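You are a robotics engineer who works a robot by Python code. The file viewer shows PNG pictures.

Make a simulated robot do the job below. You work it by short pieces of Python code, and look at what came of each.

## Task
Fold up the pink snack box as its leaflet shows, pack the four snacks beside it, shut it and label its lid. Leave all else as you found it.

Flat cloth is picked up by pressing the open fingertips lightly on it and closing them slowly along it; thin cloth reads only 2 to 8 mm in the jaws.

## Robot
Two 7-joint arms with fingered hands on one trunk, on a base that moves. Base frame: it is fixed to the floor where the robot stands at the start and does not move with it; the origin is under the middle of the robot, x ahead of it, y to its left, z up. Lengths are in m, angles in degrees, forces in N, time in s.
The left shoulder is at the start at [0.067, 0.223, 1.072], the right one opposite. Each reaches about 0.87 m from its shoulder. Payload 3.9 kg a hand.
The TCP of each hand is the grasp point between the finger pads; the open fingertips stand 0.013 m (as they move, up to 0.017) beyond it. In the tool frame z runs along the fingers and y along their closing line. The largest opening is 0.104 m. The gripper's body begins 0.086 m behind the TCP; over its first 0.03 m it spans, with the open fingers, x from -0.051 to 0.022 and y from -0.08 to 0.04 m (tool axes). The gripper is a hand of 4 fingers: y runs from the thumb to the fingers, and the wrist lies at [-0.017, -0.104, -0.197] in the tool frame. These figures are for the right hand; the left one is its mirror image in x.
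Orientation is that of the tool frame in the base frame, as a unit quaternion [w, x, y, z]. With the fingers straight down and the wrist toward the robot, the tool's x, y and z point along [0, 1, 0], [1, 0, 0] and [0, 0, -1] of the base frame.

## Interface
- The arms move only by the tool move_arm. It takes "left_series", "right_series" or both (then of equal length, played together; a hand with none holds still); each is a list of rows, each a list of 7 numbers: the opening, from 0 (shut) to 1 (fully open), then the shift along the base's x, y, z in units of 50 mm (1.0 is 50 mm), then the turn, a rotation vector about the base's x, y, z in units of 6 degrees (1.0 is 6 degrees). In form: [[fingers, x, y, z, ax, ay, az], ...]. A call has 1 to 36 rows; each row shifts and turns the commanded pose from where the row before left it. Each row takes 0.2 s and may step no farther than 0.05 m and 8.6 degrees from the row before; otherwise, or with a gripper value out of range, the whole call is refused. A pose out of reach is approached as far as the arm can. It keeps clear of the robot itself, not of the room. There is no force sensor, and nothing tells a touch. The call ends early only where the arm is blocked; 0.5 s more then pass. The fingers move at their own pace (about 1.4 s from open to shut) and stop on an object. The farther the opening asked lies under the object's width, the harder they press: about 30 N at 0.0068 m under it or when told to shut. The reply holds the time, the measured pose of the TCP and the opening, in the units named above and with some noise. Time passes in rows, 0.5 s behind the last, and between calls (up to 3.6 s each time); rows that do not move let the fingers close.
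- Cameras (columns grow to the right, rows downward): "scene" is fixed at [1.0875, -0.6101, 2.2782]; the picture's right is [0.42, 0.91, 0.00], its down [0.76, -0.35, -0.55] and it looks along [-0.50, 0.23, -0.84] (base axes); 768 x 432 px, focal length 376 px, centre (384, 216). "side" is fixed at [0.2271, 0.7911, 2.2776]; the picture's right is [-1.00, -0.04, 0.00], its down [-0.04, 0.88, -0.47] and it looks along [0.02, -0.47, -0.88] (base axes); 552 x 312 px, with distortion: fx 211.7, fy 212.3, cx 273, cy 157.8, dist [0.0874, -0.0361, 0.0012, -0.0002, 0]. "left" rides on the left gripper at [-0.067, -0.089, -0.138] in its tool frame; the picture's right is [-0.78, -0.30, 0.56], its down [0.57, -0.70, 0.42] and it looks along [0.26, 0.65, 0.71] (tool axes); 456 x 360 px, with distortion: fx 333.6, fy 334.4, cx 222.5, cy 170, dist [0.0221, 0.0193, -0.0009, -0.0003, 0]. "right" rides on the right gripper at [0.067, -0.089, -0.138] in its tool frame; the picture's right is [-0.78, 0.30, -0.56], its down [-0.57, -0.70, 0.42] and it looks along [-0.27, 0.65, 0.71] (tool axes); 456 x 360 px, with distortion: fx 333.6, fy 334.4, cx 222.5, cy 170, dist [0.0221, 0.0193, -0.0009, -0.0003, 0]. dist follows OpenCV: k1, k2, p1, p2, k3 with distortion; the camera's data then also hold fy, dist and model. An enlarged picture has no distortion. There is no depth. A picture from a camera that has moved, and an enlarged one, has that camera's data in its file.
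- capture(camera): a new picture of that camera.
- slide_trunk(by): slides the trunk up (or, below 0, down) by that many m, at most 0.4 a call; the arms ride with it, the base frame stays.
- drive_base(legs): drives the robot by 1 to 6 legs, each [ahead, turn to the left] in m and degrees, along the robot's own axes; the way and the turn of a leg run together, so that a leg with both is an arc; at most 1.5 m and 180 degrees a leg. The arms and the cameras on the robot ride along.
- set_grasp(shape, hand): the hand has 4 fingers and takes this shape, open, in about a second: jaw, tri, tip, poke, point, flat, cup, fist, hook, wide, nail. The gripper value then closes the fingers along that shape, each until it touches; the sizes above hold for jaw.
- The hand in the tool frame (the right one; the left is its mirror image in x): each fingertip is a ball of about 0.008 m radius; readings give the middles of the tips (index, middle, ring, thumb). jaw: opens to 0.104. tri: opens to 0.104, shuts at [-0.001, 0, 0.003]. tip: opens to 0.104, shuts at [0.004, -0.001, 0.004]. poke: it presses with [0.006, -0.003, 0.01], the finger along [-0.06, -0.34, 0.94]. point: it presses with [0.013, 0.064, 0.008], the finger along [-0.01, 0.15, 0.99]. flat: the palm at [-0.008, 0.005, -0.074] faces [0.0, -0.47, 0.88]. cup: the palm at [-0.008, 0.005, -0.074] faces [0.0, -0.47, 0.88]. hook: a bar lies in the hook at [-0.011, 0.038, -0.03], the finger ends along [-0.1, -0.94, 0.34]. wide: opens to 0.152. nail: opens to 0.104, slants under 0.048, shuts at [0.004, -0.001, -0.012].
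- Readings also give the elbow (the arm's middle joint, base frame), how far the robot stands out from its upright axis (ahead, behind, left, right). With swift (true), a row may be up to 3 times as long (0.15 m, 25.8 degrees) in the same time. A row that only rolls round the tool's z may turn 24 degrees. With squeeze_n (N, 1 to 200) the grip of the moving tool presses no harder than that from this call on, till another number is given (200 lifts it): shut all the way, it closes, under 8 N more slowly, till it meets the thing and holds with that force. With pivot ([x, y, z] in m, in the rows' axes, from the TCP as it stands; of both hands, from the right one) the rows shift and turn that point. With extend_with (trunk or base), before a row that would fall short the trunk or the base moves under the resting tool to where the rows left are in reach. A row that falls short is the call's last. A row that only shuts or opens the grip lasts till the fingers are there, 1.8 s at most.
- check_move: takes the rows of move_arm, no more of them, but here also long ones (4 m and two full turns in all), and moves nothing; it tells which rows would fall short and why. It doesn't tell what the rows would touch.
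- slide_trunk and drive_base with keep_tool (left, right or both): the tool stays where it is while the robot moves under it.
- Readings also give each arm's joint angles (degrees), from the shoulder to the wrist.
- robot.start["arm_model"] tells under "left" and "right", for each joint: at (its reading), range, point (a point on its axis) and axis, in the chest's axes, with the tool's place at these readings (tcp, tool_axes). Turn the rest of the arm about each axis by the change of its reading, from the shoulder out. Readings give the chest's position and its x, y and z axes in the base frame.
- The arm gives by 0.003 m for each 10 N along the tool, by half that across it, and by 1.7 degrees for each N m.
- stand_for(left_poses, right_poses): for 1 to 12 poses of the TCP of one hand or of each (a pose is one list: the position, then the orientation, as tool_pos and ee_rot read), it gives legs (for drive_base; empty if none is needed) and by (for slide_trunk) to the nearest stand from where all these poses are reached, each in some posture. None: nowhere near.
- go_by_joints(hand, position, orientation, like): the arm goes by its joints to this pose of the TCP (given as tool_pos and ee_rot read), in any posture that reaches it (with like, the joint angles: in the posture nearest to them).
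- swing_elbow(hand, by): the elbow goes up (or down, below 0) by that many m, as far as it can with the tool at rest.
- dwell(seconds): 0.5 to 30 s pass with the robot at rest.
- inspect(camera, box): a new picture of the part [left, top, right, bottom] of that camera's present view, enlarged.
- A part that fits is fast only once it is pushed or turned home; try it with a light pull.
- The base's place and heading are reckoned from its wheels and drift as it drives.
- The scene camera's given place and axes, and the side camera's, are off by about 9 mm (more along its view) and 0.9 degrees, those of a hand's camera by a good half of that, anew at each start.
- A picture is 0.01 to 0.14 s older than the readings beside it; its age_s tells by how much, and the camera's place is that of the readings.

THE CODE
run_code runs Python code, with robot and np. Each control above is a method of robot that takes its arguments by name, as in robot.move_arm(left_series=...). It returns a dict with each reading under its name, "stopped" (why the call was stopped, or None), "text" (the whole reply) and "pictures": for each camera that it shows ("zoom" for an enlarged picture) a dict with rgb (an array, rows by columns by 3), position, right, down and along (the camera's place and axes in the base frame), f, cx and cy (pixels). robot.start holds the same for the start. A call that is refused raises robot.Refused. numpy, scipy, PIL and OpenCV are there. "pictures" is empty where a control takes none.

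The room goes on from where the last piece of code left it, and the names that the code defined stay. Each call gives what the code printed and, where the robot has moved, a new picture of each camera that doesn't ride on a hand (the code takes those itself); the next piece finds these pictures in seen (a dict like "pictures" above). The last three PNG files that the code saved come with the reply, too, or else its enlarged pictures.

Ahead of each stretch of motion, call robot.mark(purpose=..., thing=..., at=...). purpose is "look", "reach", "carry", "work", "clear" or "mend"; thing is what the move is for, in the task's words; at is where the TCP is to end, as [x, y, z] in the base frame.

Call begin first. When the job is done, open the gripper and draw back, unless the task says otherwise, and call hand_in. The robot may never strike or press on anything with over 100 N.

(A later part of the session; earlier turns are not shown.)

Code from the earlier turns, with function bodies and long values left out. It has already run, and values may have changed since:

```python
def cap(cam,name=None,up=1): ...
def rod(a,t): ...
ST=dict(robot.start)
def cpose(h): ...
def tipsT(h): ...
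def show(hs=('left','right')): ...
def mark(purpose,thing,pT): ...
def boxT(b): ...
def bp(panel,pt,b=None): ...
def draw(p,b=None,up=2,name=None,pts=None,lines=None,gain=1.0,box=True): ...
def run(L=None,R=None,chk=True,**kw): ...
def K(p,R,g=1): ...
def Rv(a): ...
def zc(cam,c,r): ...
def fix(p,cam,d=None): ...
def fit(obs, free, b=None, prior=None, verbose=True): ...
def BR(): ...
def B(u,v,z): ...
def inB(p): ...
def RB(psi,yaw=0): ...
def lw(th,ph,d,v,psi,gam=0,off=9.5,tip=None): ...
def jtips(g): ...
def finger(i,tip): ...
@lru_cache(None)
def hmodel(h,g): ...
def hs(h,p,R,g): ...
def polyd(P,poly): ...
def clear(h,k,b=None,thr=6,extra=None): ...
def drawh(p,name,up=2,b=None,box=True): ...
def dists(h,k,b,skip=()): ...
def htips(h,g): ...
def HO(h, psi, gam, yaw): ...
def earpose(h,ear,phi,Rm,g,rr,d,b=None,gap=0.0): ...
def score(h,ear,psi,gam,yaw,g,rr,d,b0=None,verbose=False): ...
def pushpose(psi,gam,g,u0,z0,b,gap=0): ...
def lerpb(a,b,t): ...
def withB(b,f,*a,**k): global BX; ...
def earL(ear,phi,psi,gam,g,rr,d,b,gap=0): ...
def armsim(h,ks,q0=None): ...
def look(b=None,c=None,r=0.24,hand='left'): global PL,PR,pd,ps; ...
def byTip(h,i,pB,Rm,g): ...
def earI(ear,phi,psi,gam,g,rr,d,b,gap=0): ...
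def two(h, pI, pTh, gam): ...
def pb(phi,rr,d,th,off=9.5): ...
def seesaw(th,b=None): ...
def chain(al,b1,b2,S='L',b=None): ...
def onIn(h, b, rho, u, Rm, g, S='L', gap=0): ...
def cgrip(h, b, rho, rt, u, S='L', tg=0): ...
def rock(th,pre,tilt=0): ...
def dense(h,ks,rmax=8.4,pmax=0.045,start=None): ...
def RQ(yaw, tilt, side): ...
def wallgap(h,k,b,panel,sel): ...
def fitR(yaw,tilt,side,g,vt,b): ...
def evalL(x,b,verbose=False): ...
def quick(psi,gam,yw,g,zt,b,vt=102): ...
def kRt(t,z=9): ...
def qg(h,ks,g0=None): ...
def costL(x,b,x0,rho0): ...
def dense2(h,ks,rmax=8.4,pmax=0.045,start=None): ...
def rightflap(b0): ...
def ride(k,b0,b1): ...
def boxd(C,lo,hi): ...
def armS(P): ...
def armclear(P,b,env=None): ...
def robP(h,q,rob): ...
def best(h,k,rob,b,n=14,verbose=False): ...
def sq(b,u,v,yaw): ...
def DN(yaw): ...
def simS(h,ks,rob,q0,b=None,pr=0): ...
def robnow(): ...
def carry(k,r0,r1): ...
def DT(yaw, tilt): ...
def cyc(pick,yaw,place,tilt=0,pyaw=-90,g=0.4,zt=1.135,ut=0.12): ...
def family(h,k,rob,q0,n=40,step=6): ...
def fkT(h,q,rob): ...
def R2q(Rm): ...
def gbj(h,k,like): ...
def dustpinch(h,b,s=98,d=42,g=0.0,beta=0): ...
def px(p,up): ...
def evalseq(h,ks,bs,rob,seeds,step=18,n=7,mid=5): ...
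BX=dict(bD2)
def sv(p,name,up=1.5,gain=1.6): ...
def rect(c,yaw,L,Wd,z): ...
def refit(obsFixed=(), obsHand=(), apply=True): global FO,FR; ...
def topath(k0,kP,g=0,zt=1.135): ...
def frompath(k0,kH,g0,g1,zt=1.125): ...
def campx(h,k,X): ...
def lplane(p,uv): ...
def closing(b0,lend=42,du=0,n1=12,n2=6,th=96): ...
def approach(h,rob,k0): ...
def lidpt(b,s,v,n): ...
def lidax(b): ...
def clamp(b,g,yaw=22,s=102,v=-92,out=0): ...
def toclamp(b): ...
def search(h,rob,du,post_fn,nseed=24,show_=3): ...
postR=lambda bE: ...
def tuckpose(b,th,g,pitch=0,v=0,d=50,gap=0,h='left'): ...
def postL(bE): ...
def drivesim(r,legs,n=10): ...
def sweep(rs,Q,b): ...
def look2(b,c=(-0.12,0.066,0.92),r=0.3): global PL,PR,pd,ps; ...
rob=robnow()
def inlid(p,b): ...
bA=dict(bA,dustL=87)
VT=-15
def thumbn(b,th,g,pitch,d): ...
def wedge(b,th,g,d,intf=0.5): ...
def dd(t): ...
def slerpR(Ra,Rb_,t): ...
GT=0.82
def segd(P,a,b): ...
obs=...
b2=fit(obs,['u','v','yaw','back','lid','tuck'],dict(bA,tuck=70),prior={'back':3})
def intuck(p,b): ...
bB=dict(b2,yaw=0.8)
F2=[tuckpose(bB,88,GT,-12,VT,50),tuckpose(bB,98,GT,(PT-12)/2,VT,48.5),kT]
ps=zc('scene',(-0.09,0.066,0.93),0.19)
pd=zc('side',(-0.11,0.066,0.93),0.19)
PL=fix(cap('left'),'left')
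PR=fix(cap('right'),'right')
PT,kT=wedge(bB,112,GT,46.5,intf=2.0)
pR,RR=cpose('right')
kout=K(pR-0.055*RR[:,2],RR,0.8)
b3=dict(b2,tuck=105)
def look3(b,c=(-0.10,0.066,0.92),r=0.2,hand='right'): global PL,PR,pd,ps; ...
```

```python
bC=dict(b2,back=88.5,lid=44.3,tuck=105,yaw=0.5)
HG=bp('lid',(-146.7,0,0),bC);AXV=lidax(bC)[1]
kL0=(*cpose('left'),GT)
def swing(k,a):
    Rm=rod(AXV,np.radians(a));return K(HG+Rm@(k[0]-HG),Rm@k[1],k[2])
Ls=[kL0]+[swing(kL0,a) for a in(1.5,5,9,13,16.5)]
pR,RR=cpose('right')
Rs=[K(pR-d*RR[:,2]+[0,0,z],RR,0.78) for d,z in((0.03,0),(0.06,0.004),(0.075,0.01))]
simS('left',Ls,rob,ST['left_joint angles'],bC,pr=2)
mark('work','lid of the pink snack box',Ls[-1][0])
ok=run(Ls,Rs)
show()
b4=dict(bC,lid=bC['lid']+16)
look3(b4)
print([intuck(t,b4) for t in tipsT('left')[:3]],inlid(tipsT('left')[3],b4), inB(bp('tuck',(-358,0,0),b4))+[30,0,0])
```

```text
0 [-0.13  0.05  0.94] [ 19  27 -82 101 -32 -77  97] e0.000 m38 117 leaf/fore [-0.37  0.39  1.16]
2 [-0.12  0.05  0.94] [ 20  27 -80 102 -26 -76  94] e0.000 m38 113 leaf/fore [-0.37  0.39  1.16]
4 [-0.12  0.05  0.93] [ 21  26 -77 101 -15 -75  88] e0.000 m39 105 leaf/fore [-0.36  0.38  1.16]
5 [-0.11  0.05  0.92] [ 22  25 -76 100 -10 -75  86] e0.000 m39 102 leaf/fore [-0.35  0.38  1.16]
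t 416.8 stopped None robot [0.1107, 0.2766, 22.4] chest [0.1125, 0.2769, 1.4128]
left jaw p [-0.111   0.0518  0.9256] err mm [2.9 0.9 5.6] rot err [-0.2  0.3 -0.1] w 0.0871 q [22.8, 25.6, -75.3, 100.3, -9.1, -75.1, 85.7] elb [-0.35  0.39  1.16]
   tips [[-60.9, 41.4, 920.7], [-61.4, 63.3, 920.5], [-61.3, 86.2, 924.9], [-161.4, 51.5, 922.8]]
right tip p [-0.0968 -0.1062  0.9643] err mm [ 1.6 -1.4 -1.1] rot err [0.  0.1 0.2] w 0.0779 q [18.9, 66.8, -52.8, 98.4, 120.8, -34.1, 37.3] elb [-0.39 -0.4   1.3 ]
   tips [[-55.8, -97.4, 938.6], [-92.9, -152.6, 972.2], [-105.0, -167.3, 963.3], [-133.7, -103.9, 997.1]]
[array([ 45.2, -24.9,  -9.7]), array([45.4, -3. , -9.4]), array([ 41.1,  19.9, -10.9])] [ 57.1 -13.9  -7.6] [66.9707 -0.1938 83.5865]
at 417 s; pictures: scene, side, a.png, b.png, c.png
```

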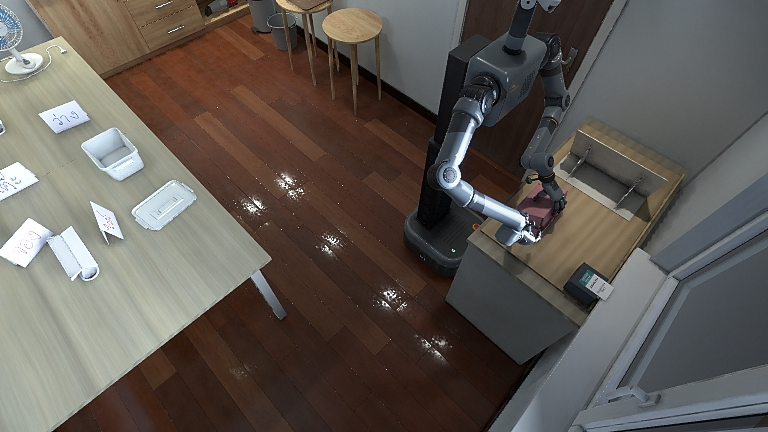

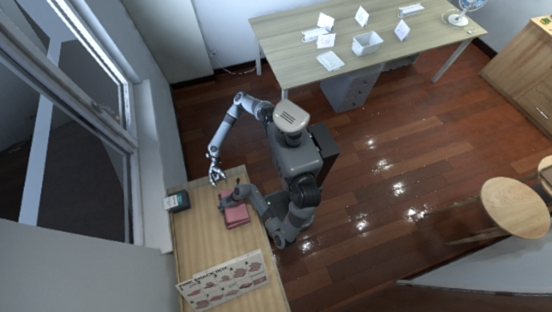

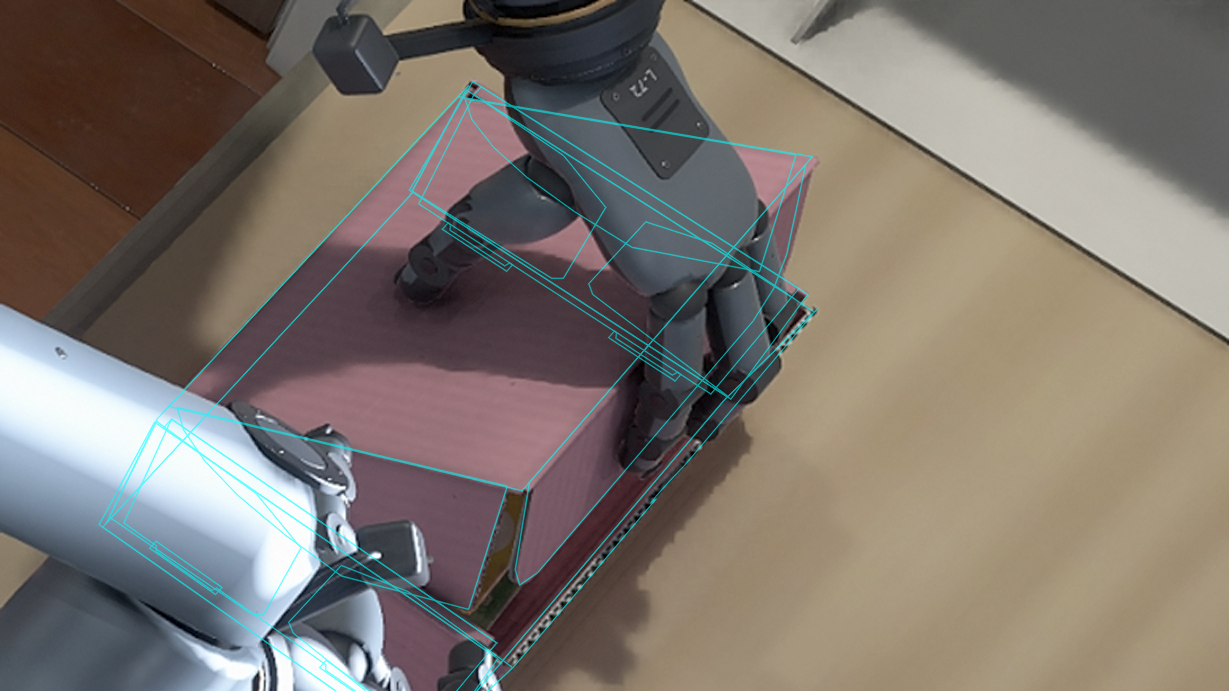

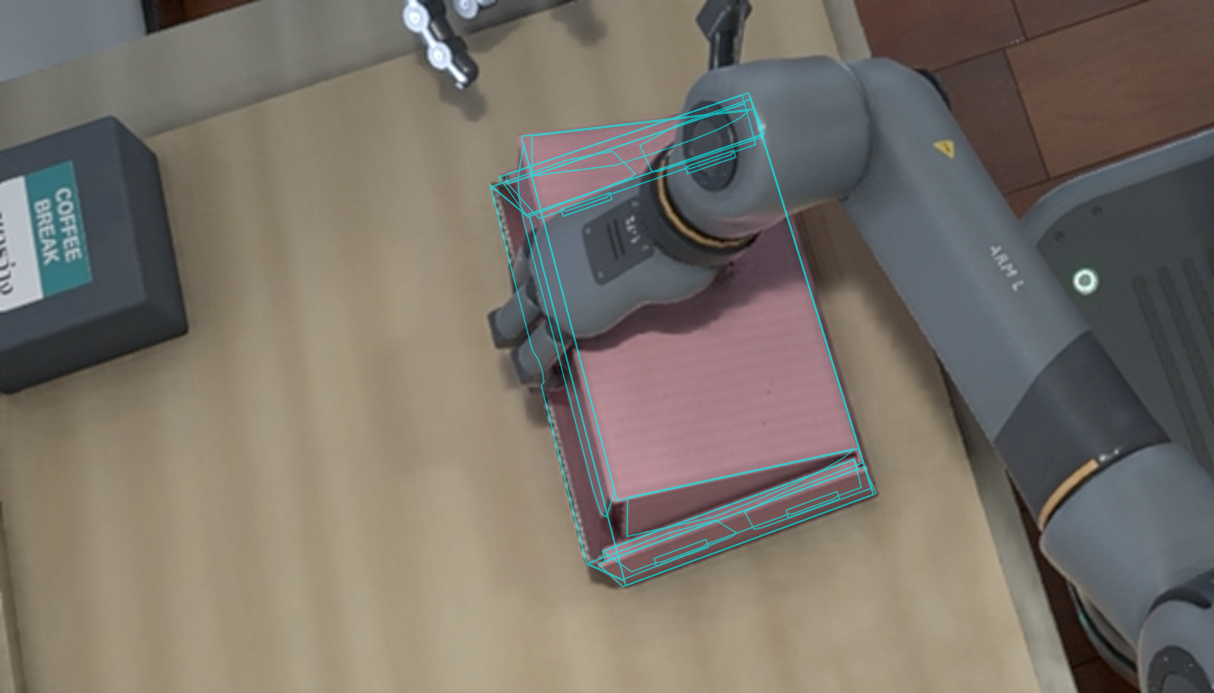

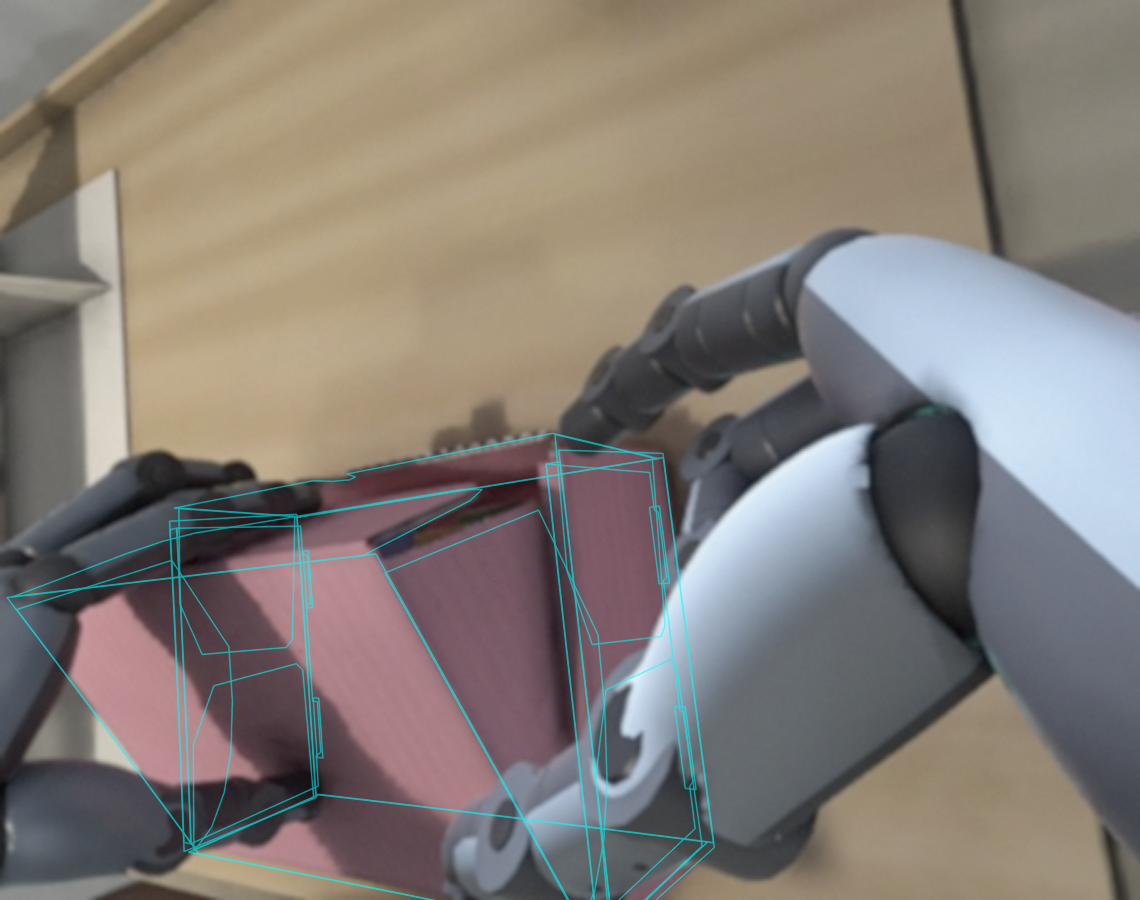

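```python
k1=swing(kL0,20.5);k2=swing(kL0,24.5)
def pivot(k,pt,a):
    Rm=rod(AXV,np.radians(a));return K(pt+Rm@(k[0]-pt),Rm@k[1],k[2])
def thumbof(k): return k[0]+k[1]@htips('left',k[2])[3]
S2_=[k1,k2]
for a,pb in((25.5,-7),(27,-15),(28.5,-23),(29.5,-30)):
    k=swing(kL0,a);S2_.append(pivot(k,thumbof(k),pb))
for k,a in zip(S2_,(20.5,24.5,25.5,27,28.5,29.5)):
    b=dict(bC,lid=bC['lid']+a-0.7,tuck=105 if a<25 else 95)
    t=k[0]+htips('left',GT)@k[1].T+[0.002,0,0.004]
    print(a,[inlid(x,b) for x in t[[1,3]]],np.round(inB(t[1])+[30,0,0]),[c for c in clear('left',K(k[0]+[0.002,0,0.004],k[1],GT),b,thr=5) if 'front' in c])
simS('left',S2_,rob,ST['left_joint angles'],bC,pr=2)
mark('work','lid of the pink snack box',S2_[-1][0])
ok=run(dense2('left',S2_),None)
show()
b5=dict(bC,lid=bC['lid']+28.5,tuck=90)
look3(b5)
print([inlid(t,b5) for t in tipsT('left')], inB(bp('tuck',(-358,0,0),b5))+[30,0,0])
```

```text
20.5 [array([141. ,  -3.4,  47.4]), array([ 55.6, -14.7,  -7.7])] [72. -4. 96.] []
24.5 [array([140.8,  -3.4,  47.2]), array([ 55.4, -14.7,  -8. ])] [73. -4. 86.] []
25.5 [array([146.9,  -3.4,  36.3]), array([ 55.4, -14.7,  -8. ])] [74. -4. 96.] []
27 [array([152.1,  -3.4,  23.1]), array([ 55.3, -14.7,  -8.1])] [ 75.  -4. 106.] []
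28.5 [array([155.4,  -3.4,   9.2]), array([ 55.2, -14.7,  -8.2])] [ 74.  -4. 116.] []
29.5 [array([156.7,  -3.4,  -3.2]), array([ 55.1, -14.7,  -8.3])] [ 73.  -4. 126.] []
0 [-0.11  0.05  0.91] [ 23  24 -74  98  -4 -75  84] e0.000 m39 98 leaf/fore [-0.35  0.38  1.16]
2 [-0.11  0.05  0.91] [ 23  25 -75  98  -7 -74  85] e0.000 m40 99 leaf/fore [-0.35  0.38  1.16]
4 [-0.11  0.05  0.92] [ 21  26 -80  97 -25 -73  95] e0.000 m42 108 leaf/fore [-0.36  0.39  1.16]
5 [-0.11  0.05  0.92] [ 20  26 -82  96 -33 -73  99] e0.000 m41 112 leaf/fore [-0.37  0.39  1.16]
t 418.4 stopped None robot [0.1107, 0.2766, 22.4] chest [0.111, 0.2769, 1.4124]
left jaw p [-0.1094  0.0502  0.9316] err mm [ 1.2 -0.8  7.1] rot err [-0.3  1.1 -0.1] w 0.0846 q [20.7, 26.3, -81.2, 97.1, -30.5, -73.5, 97.7] elb [-0.37  0.39  1.16]
   tips [[-62.1, 39.3, 940.6], [-61.0, 62.6, 941.2], [-61.5, 84.7, 944.8], [-159.6, 50.9, 913.6]]
right tip p [-0.0982 -0.1052  0.9656] err mm [ 0.2 -0.4  0.2] rot err [0.  0.1 0.2] w 0.0779 q [18.9, 66.7, -52.8, 98.3, 120.9, -34.1, 37.3] elb [-0.39 -0.4   1.3 ]
   tips [[-57.2, -96.4, 939.9], [-94.3, -151.6, 973.5], [-106.4, -166.3, 964.6], [-135.1, -102.9, 998.4]]
[array([153.8, -27. ,  -4.9]), array([155.2,  -3.6,  -5. ]), array([156.1,  18.4,  -8.5]), array([ 52.9, -14.5, -10.5])] [83.0125 -0.2778 55.9763]
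at 418 s; pictures: scene, side, a.png, b.png, c.png
```

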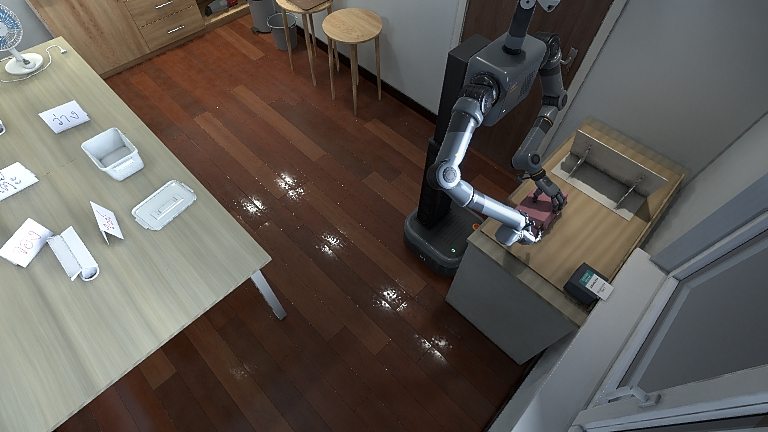

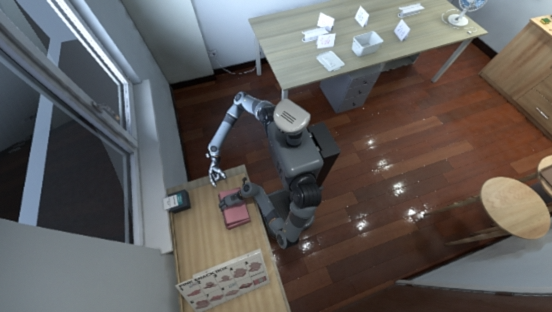

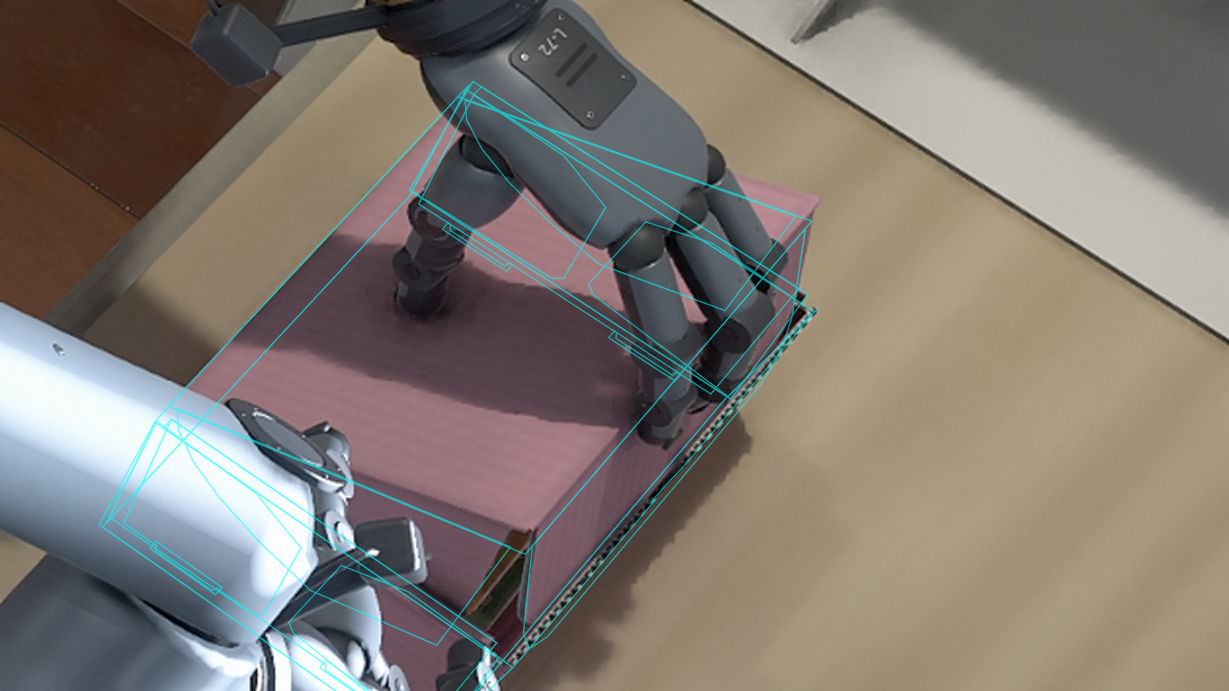

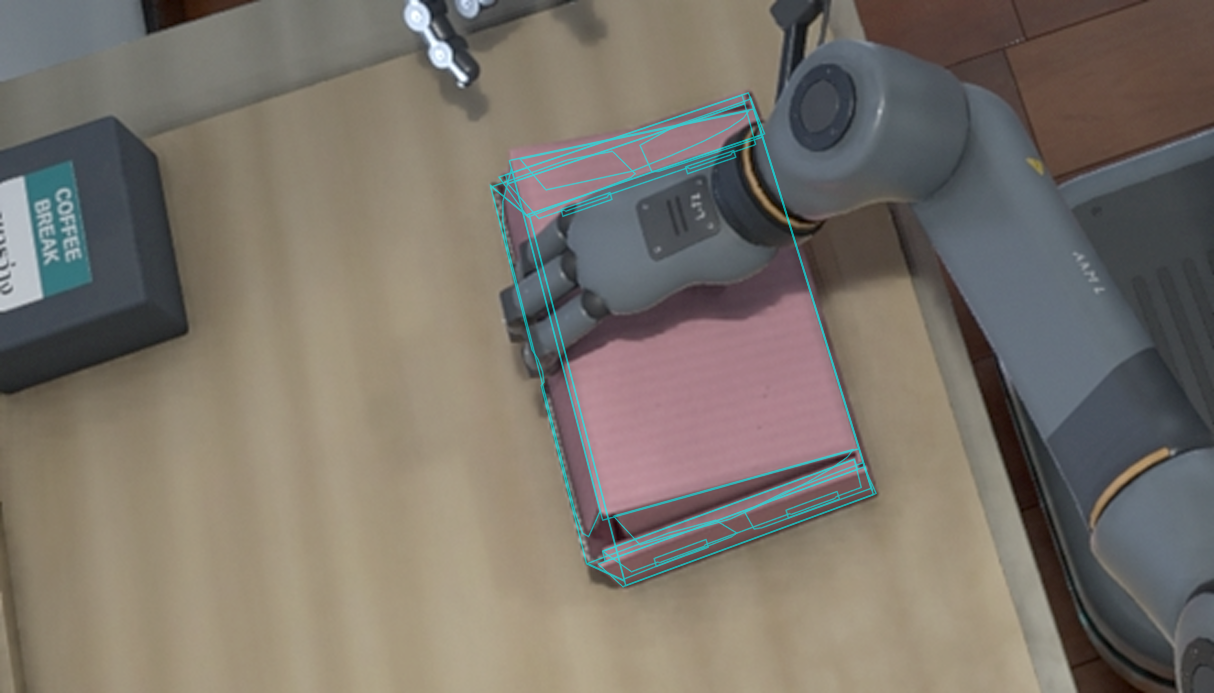

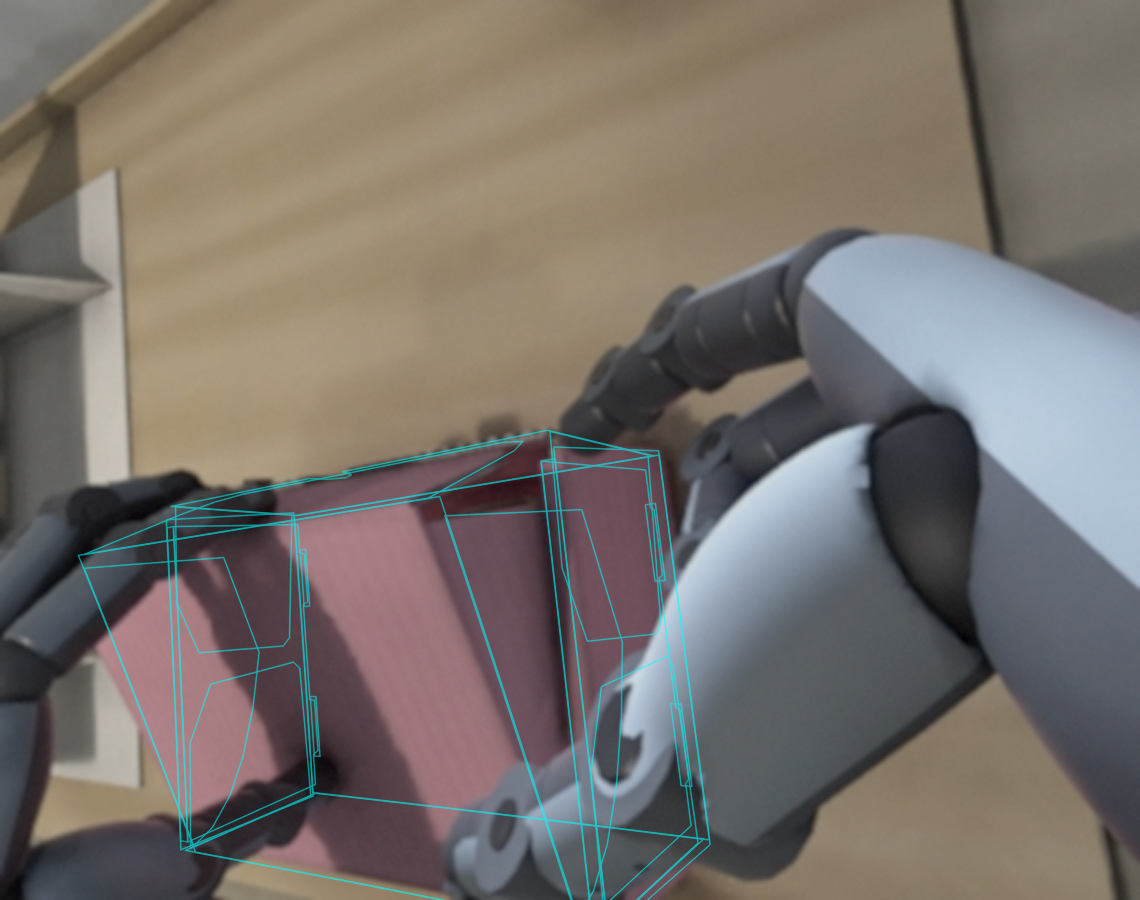

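```python
S3_=[]
for a,pb in((33,-35),(37,-39)):
    k=swing(kL0,a);S3_.append(pivot(k,thumbof(k),pb))
mark('work','lid of the pink snack box',S3_[-1][0])
ok=run(dense2('left',S3_),None)
show()
b5=dict(bC,lid=bC['lid']+32,tuck=90)
look3(b5)
print([inlid(t,b5) for t in tipsT('left')], inB(bp('tuck',(-358,0,0),b5))+[30,0,0])
```

```text
t 419.3 stopped None robot [0.1107, 0.2766, 22.4] chest [0.1114, 0.2769, 1.4122]
left jaw p [-0.1083  0.0515  0.9238] err mm [0.4 0.5 4.4] rot err [-0.2  0.6 -0.1] w 0.0858 q [20.5, 26.1, -82.1, 94.9, -33.4, -72.6, 100.1] elb [-0.37  0.39  1.16]
   tips [[-60.1, 41.0, 935.2], [-60.3, 63.1, 935.2], [-61.2, 86.2, 939.4], [-155.7, 52.5, 905.3]]
right tip p [-0.098  -0.1053  0.9655] err mm [ 0.4 -0.5  0.1] rot err [0.  0.1 0.2] w 0.0779 q [18.9, 66.8, -52.8, 98.3, 120.8, -34.1, 37.3] elb [-0.39 -0.4   1.3 ]
   tips [[-57.0, -96.5, 939.8], [-94.1, -151.7, 973.4], [-106.2, -166.3, 964.5], [-134.9, -103.0, 998.3]]
[array([153.8, -25.3,  -8.5]), array([153.8,  -3.2,  -8.6]), array([154.1,  19.9, -12.7]), array([ 53.8, -13. ,  -4.7])] [81.6676 -0.2707 46.3527]
at 419 s; pictures: scene, side, a.png, b.png, c.png
```

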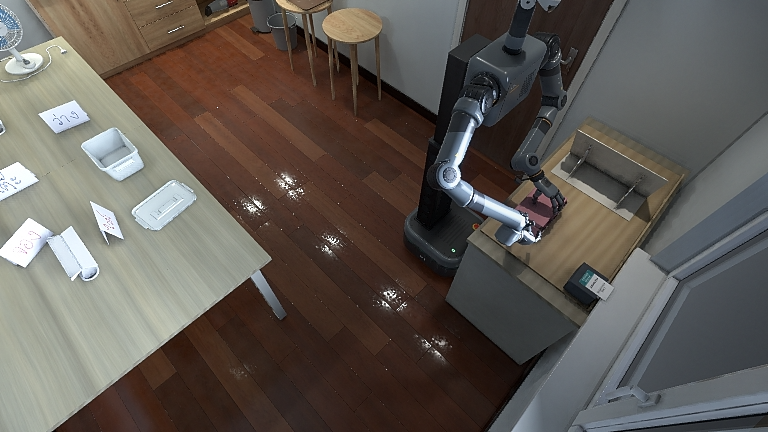

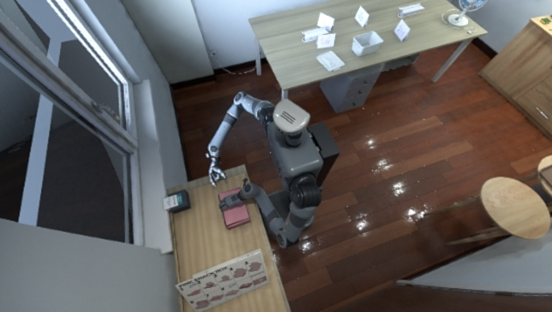

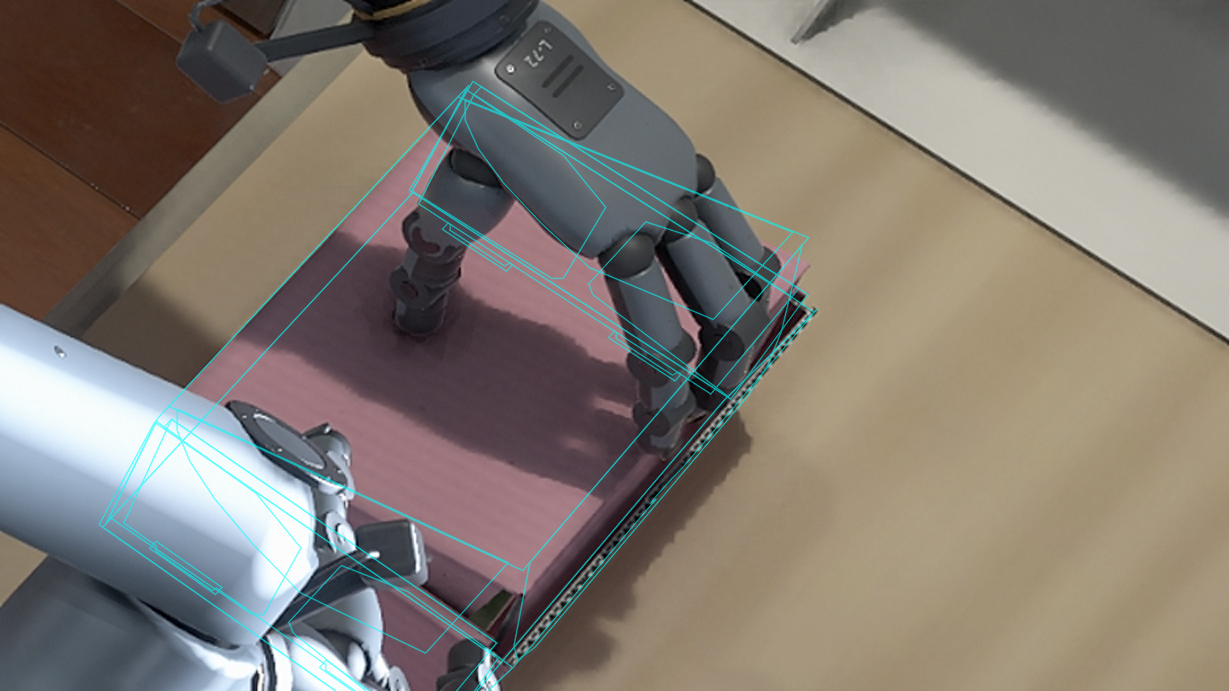

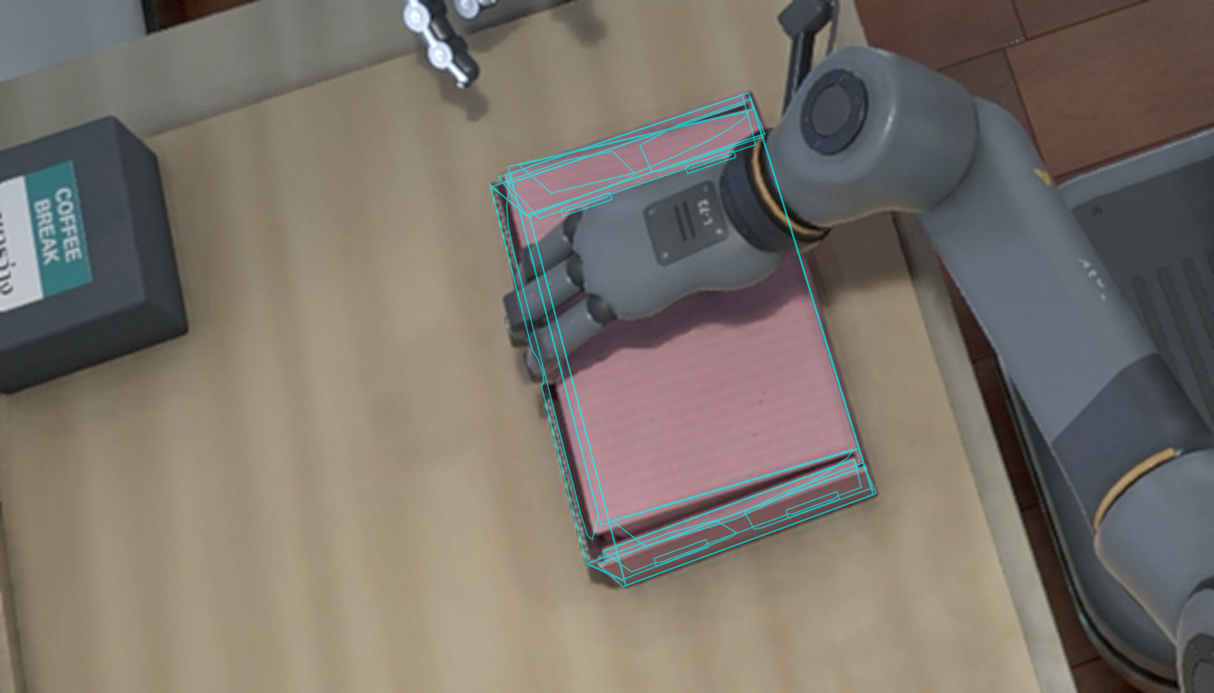

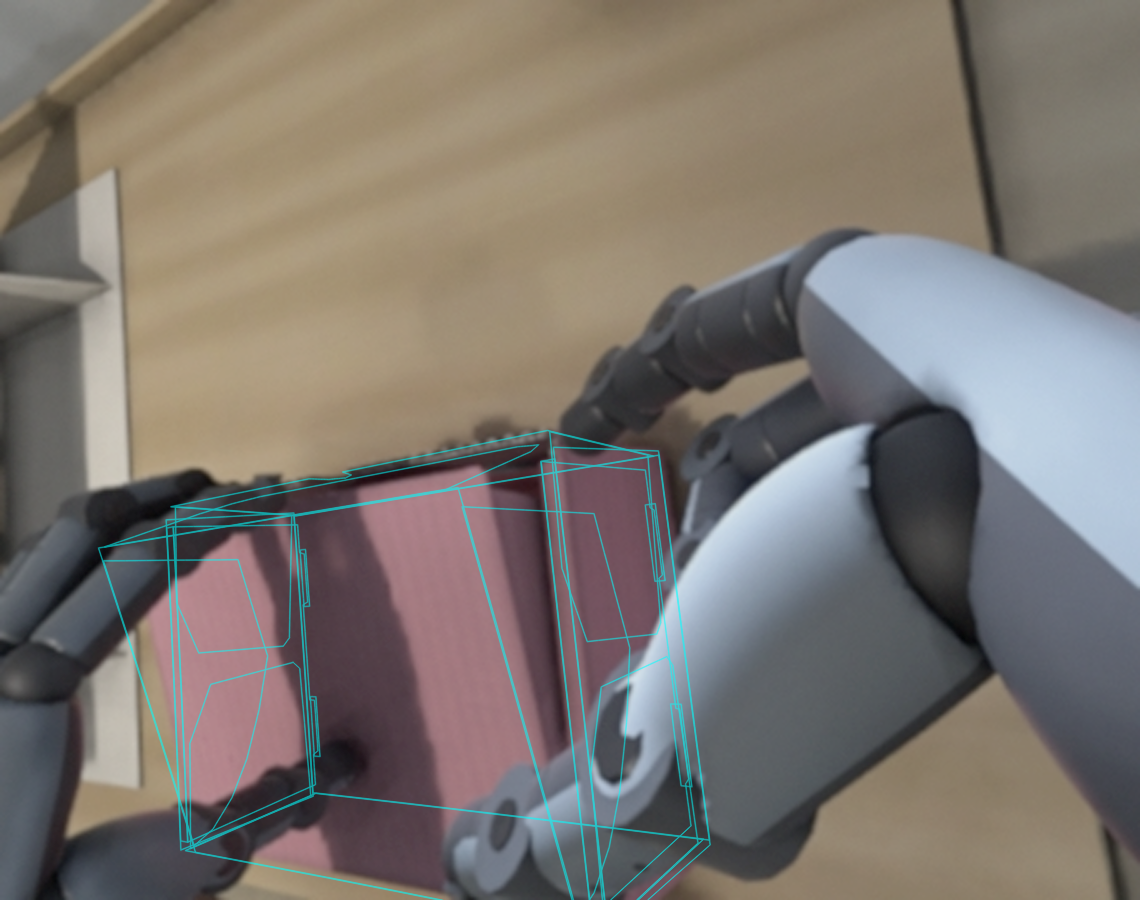

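```python
BX.update(u=bC['u'],v=bC['v'],yaw=bC['yaw'],back=88.5,lid=91.5,tuck=90,dustL=87,dustR=87)
def fp(u,z,pitch,v=-13,g=GT,h='left'):
    Rm=BR()@Rv(pitch)@DN(0);return K(B(u,v,z)-Rm@htips(h,g)[:2].mean(0),Rm,g)
S4_=[fp(67,117,-11),fp(61,106,-4),fp(61,94,2),fp(62,85,5),fp(62,78.5,5)]
print(np.round(inB(S4_[0][0])),np.round(inB(cpose('left')[0])))
mark('work','lid of the pink snack box',S4_[-1][0])
ok=run(dense2('left',S4_),None)
show()
look3(BX)
print([inlid(t,BX) for t in tipsT('left')])
```

```text
[ 17. -13. 111.] [ 22. -15. 106.]
t 420.8 stopped None robot [0.1107, 0.2766, 22.4] chest [0.1117, 0.2779, 1.4116]
left jaw p [-0.1182  0.0544  0.9018] err mm [0.5 1.5 1.7] rot err [-0.1 -0.1  0.1] w 0.0857 q [22.6, 24.7, -74.7, 97.4, -4.6, -73.4, 84.0] elb [-0.35  0.38  1.16]
   tips [[-69.3, 43.8, 893.7], [-68.3, 66.4, 892.9], [-68.7, 89.0, 897.9], [-168.7, 53.5, 902.6]]
right tip p [-0.0986 -0.1048  0.9652] err mm [-0.2 -0.  -0.2] rot err [0.  0.1 0.2] w 0.0779 q [18.9, 66.9, -52.8, 98.4, 120.8, -34.1, 37.4] elb [-0.39 -0.4   1.3 ]
   tips [[-57.6, -96.1, 939.5], [-94.7, -151.2, 973.1], [-106.8, -165.9, 964.2], [-135.5, -102.5, 998.0]]
[array([137. , -22.4,  -7.1]), array([138.2,   0.2,  -6.2]), array([138. ,  22.8, -11.2]), array([ 37.7, -11.9, -15.9])]
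at 421 s; pictures: scene, side, a.png, b.png, c.png
```

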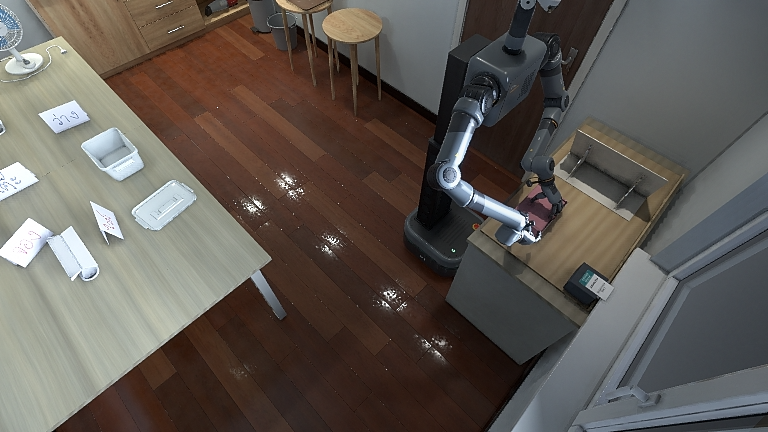

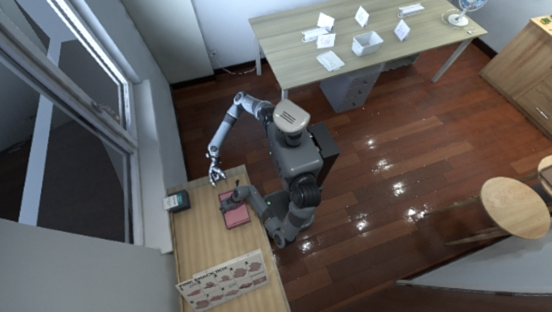

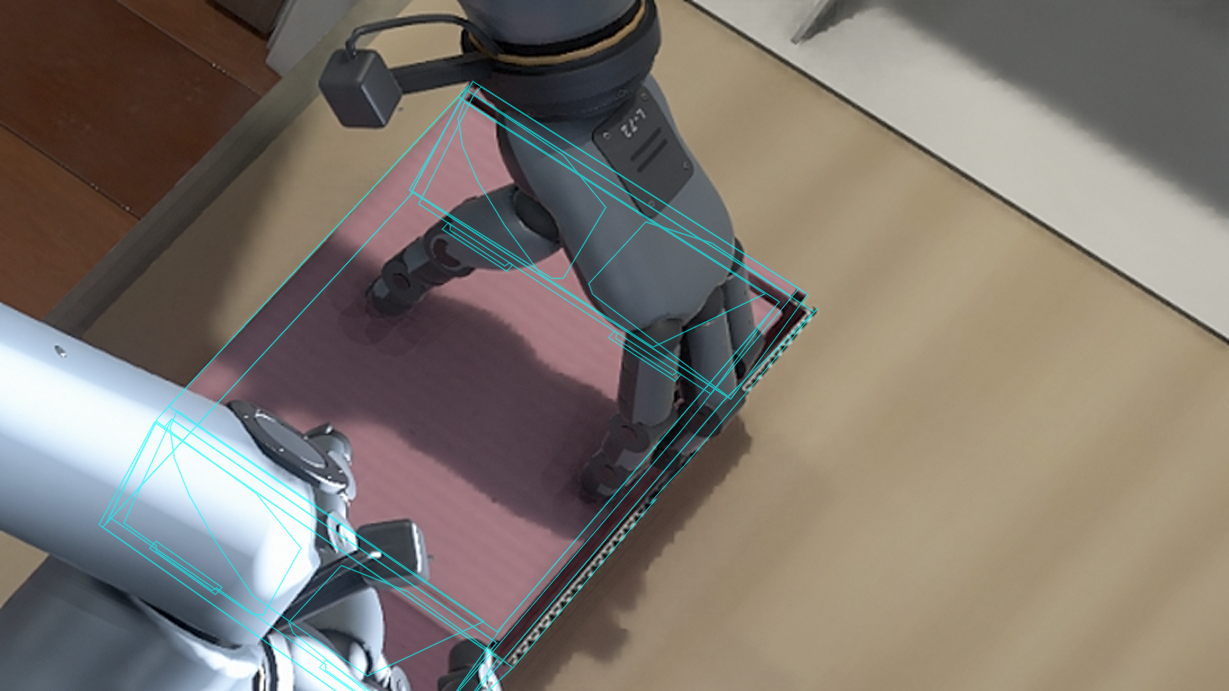

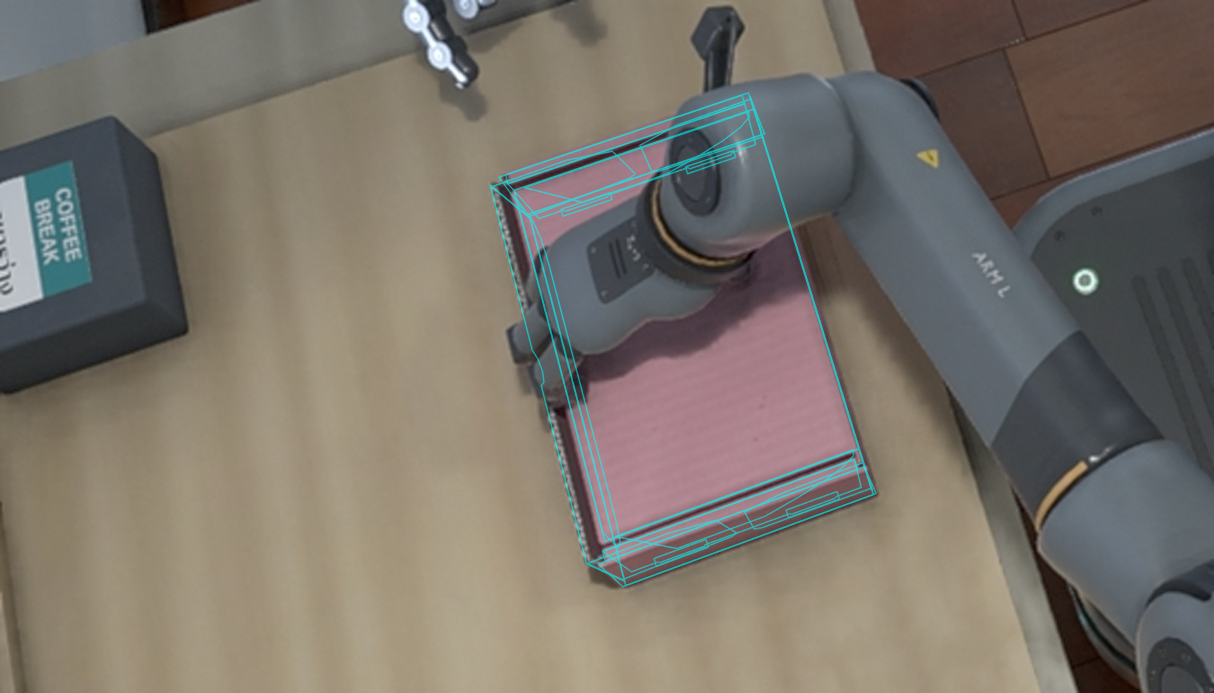

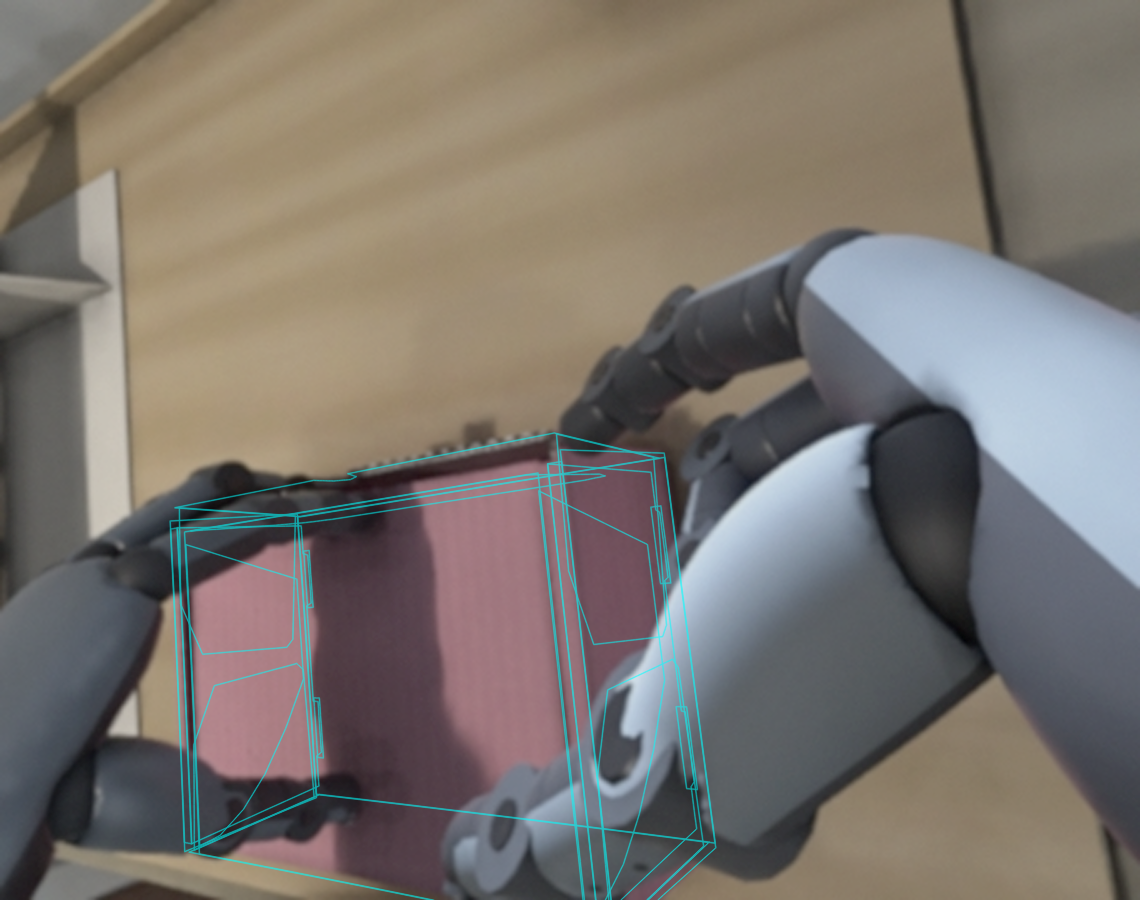

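```python
k=fp(60,103,5)
mark('clear','lid of the pink snack box',k[0])
ok=run([fp(62,88,5),k],None)
show()
look3(BX)
sv(ps,'a.png',1.6,1.3);sv(PR,'c.png',2.5,1.3)
```

```text
t 421.6 stopped None robot [0.1107, 0.2766, 22.4] chest [0.112, 0.2779, 1.4115]
left jaw p [-0.1202  0.0524  0.9261] err mm [ 0.4 -0.5  1.5] rot err [-0.2 -0.2  0.1] w 0.085 q [22.5, 25.7, -73.4, 102.2, -3.8, -77.0, 82.5] elb [-0.36  0.38  1.16]
   tips [[-71.3, 41.8, 918.1], [-71.3, 64.2, 918.1], [-70.7, 87.0, 922.2], [-170.8, 51.6, 926.9]]
right tip p [-0.0984 -0.1049  0.965 ] err mm [ 0.  -0.1 -0.4] rot err [0.  0.1 0.2] w 0.0779 q [18.9, 66.8, -52.8, 98.4, 120.8, -34.1, 37.4] elb [-0.39 -0.4   1.3 ]
   tips [[-57.4, -96.1, 939.3], [-94.5, -151.3, 972.9], [-106.6, -166.0, 964.0], [-135.3, -102.6, 997.8]]
at 422 s; pictures: scene, side, b.png, a.png, c.png
```

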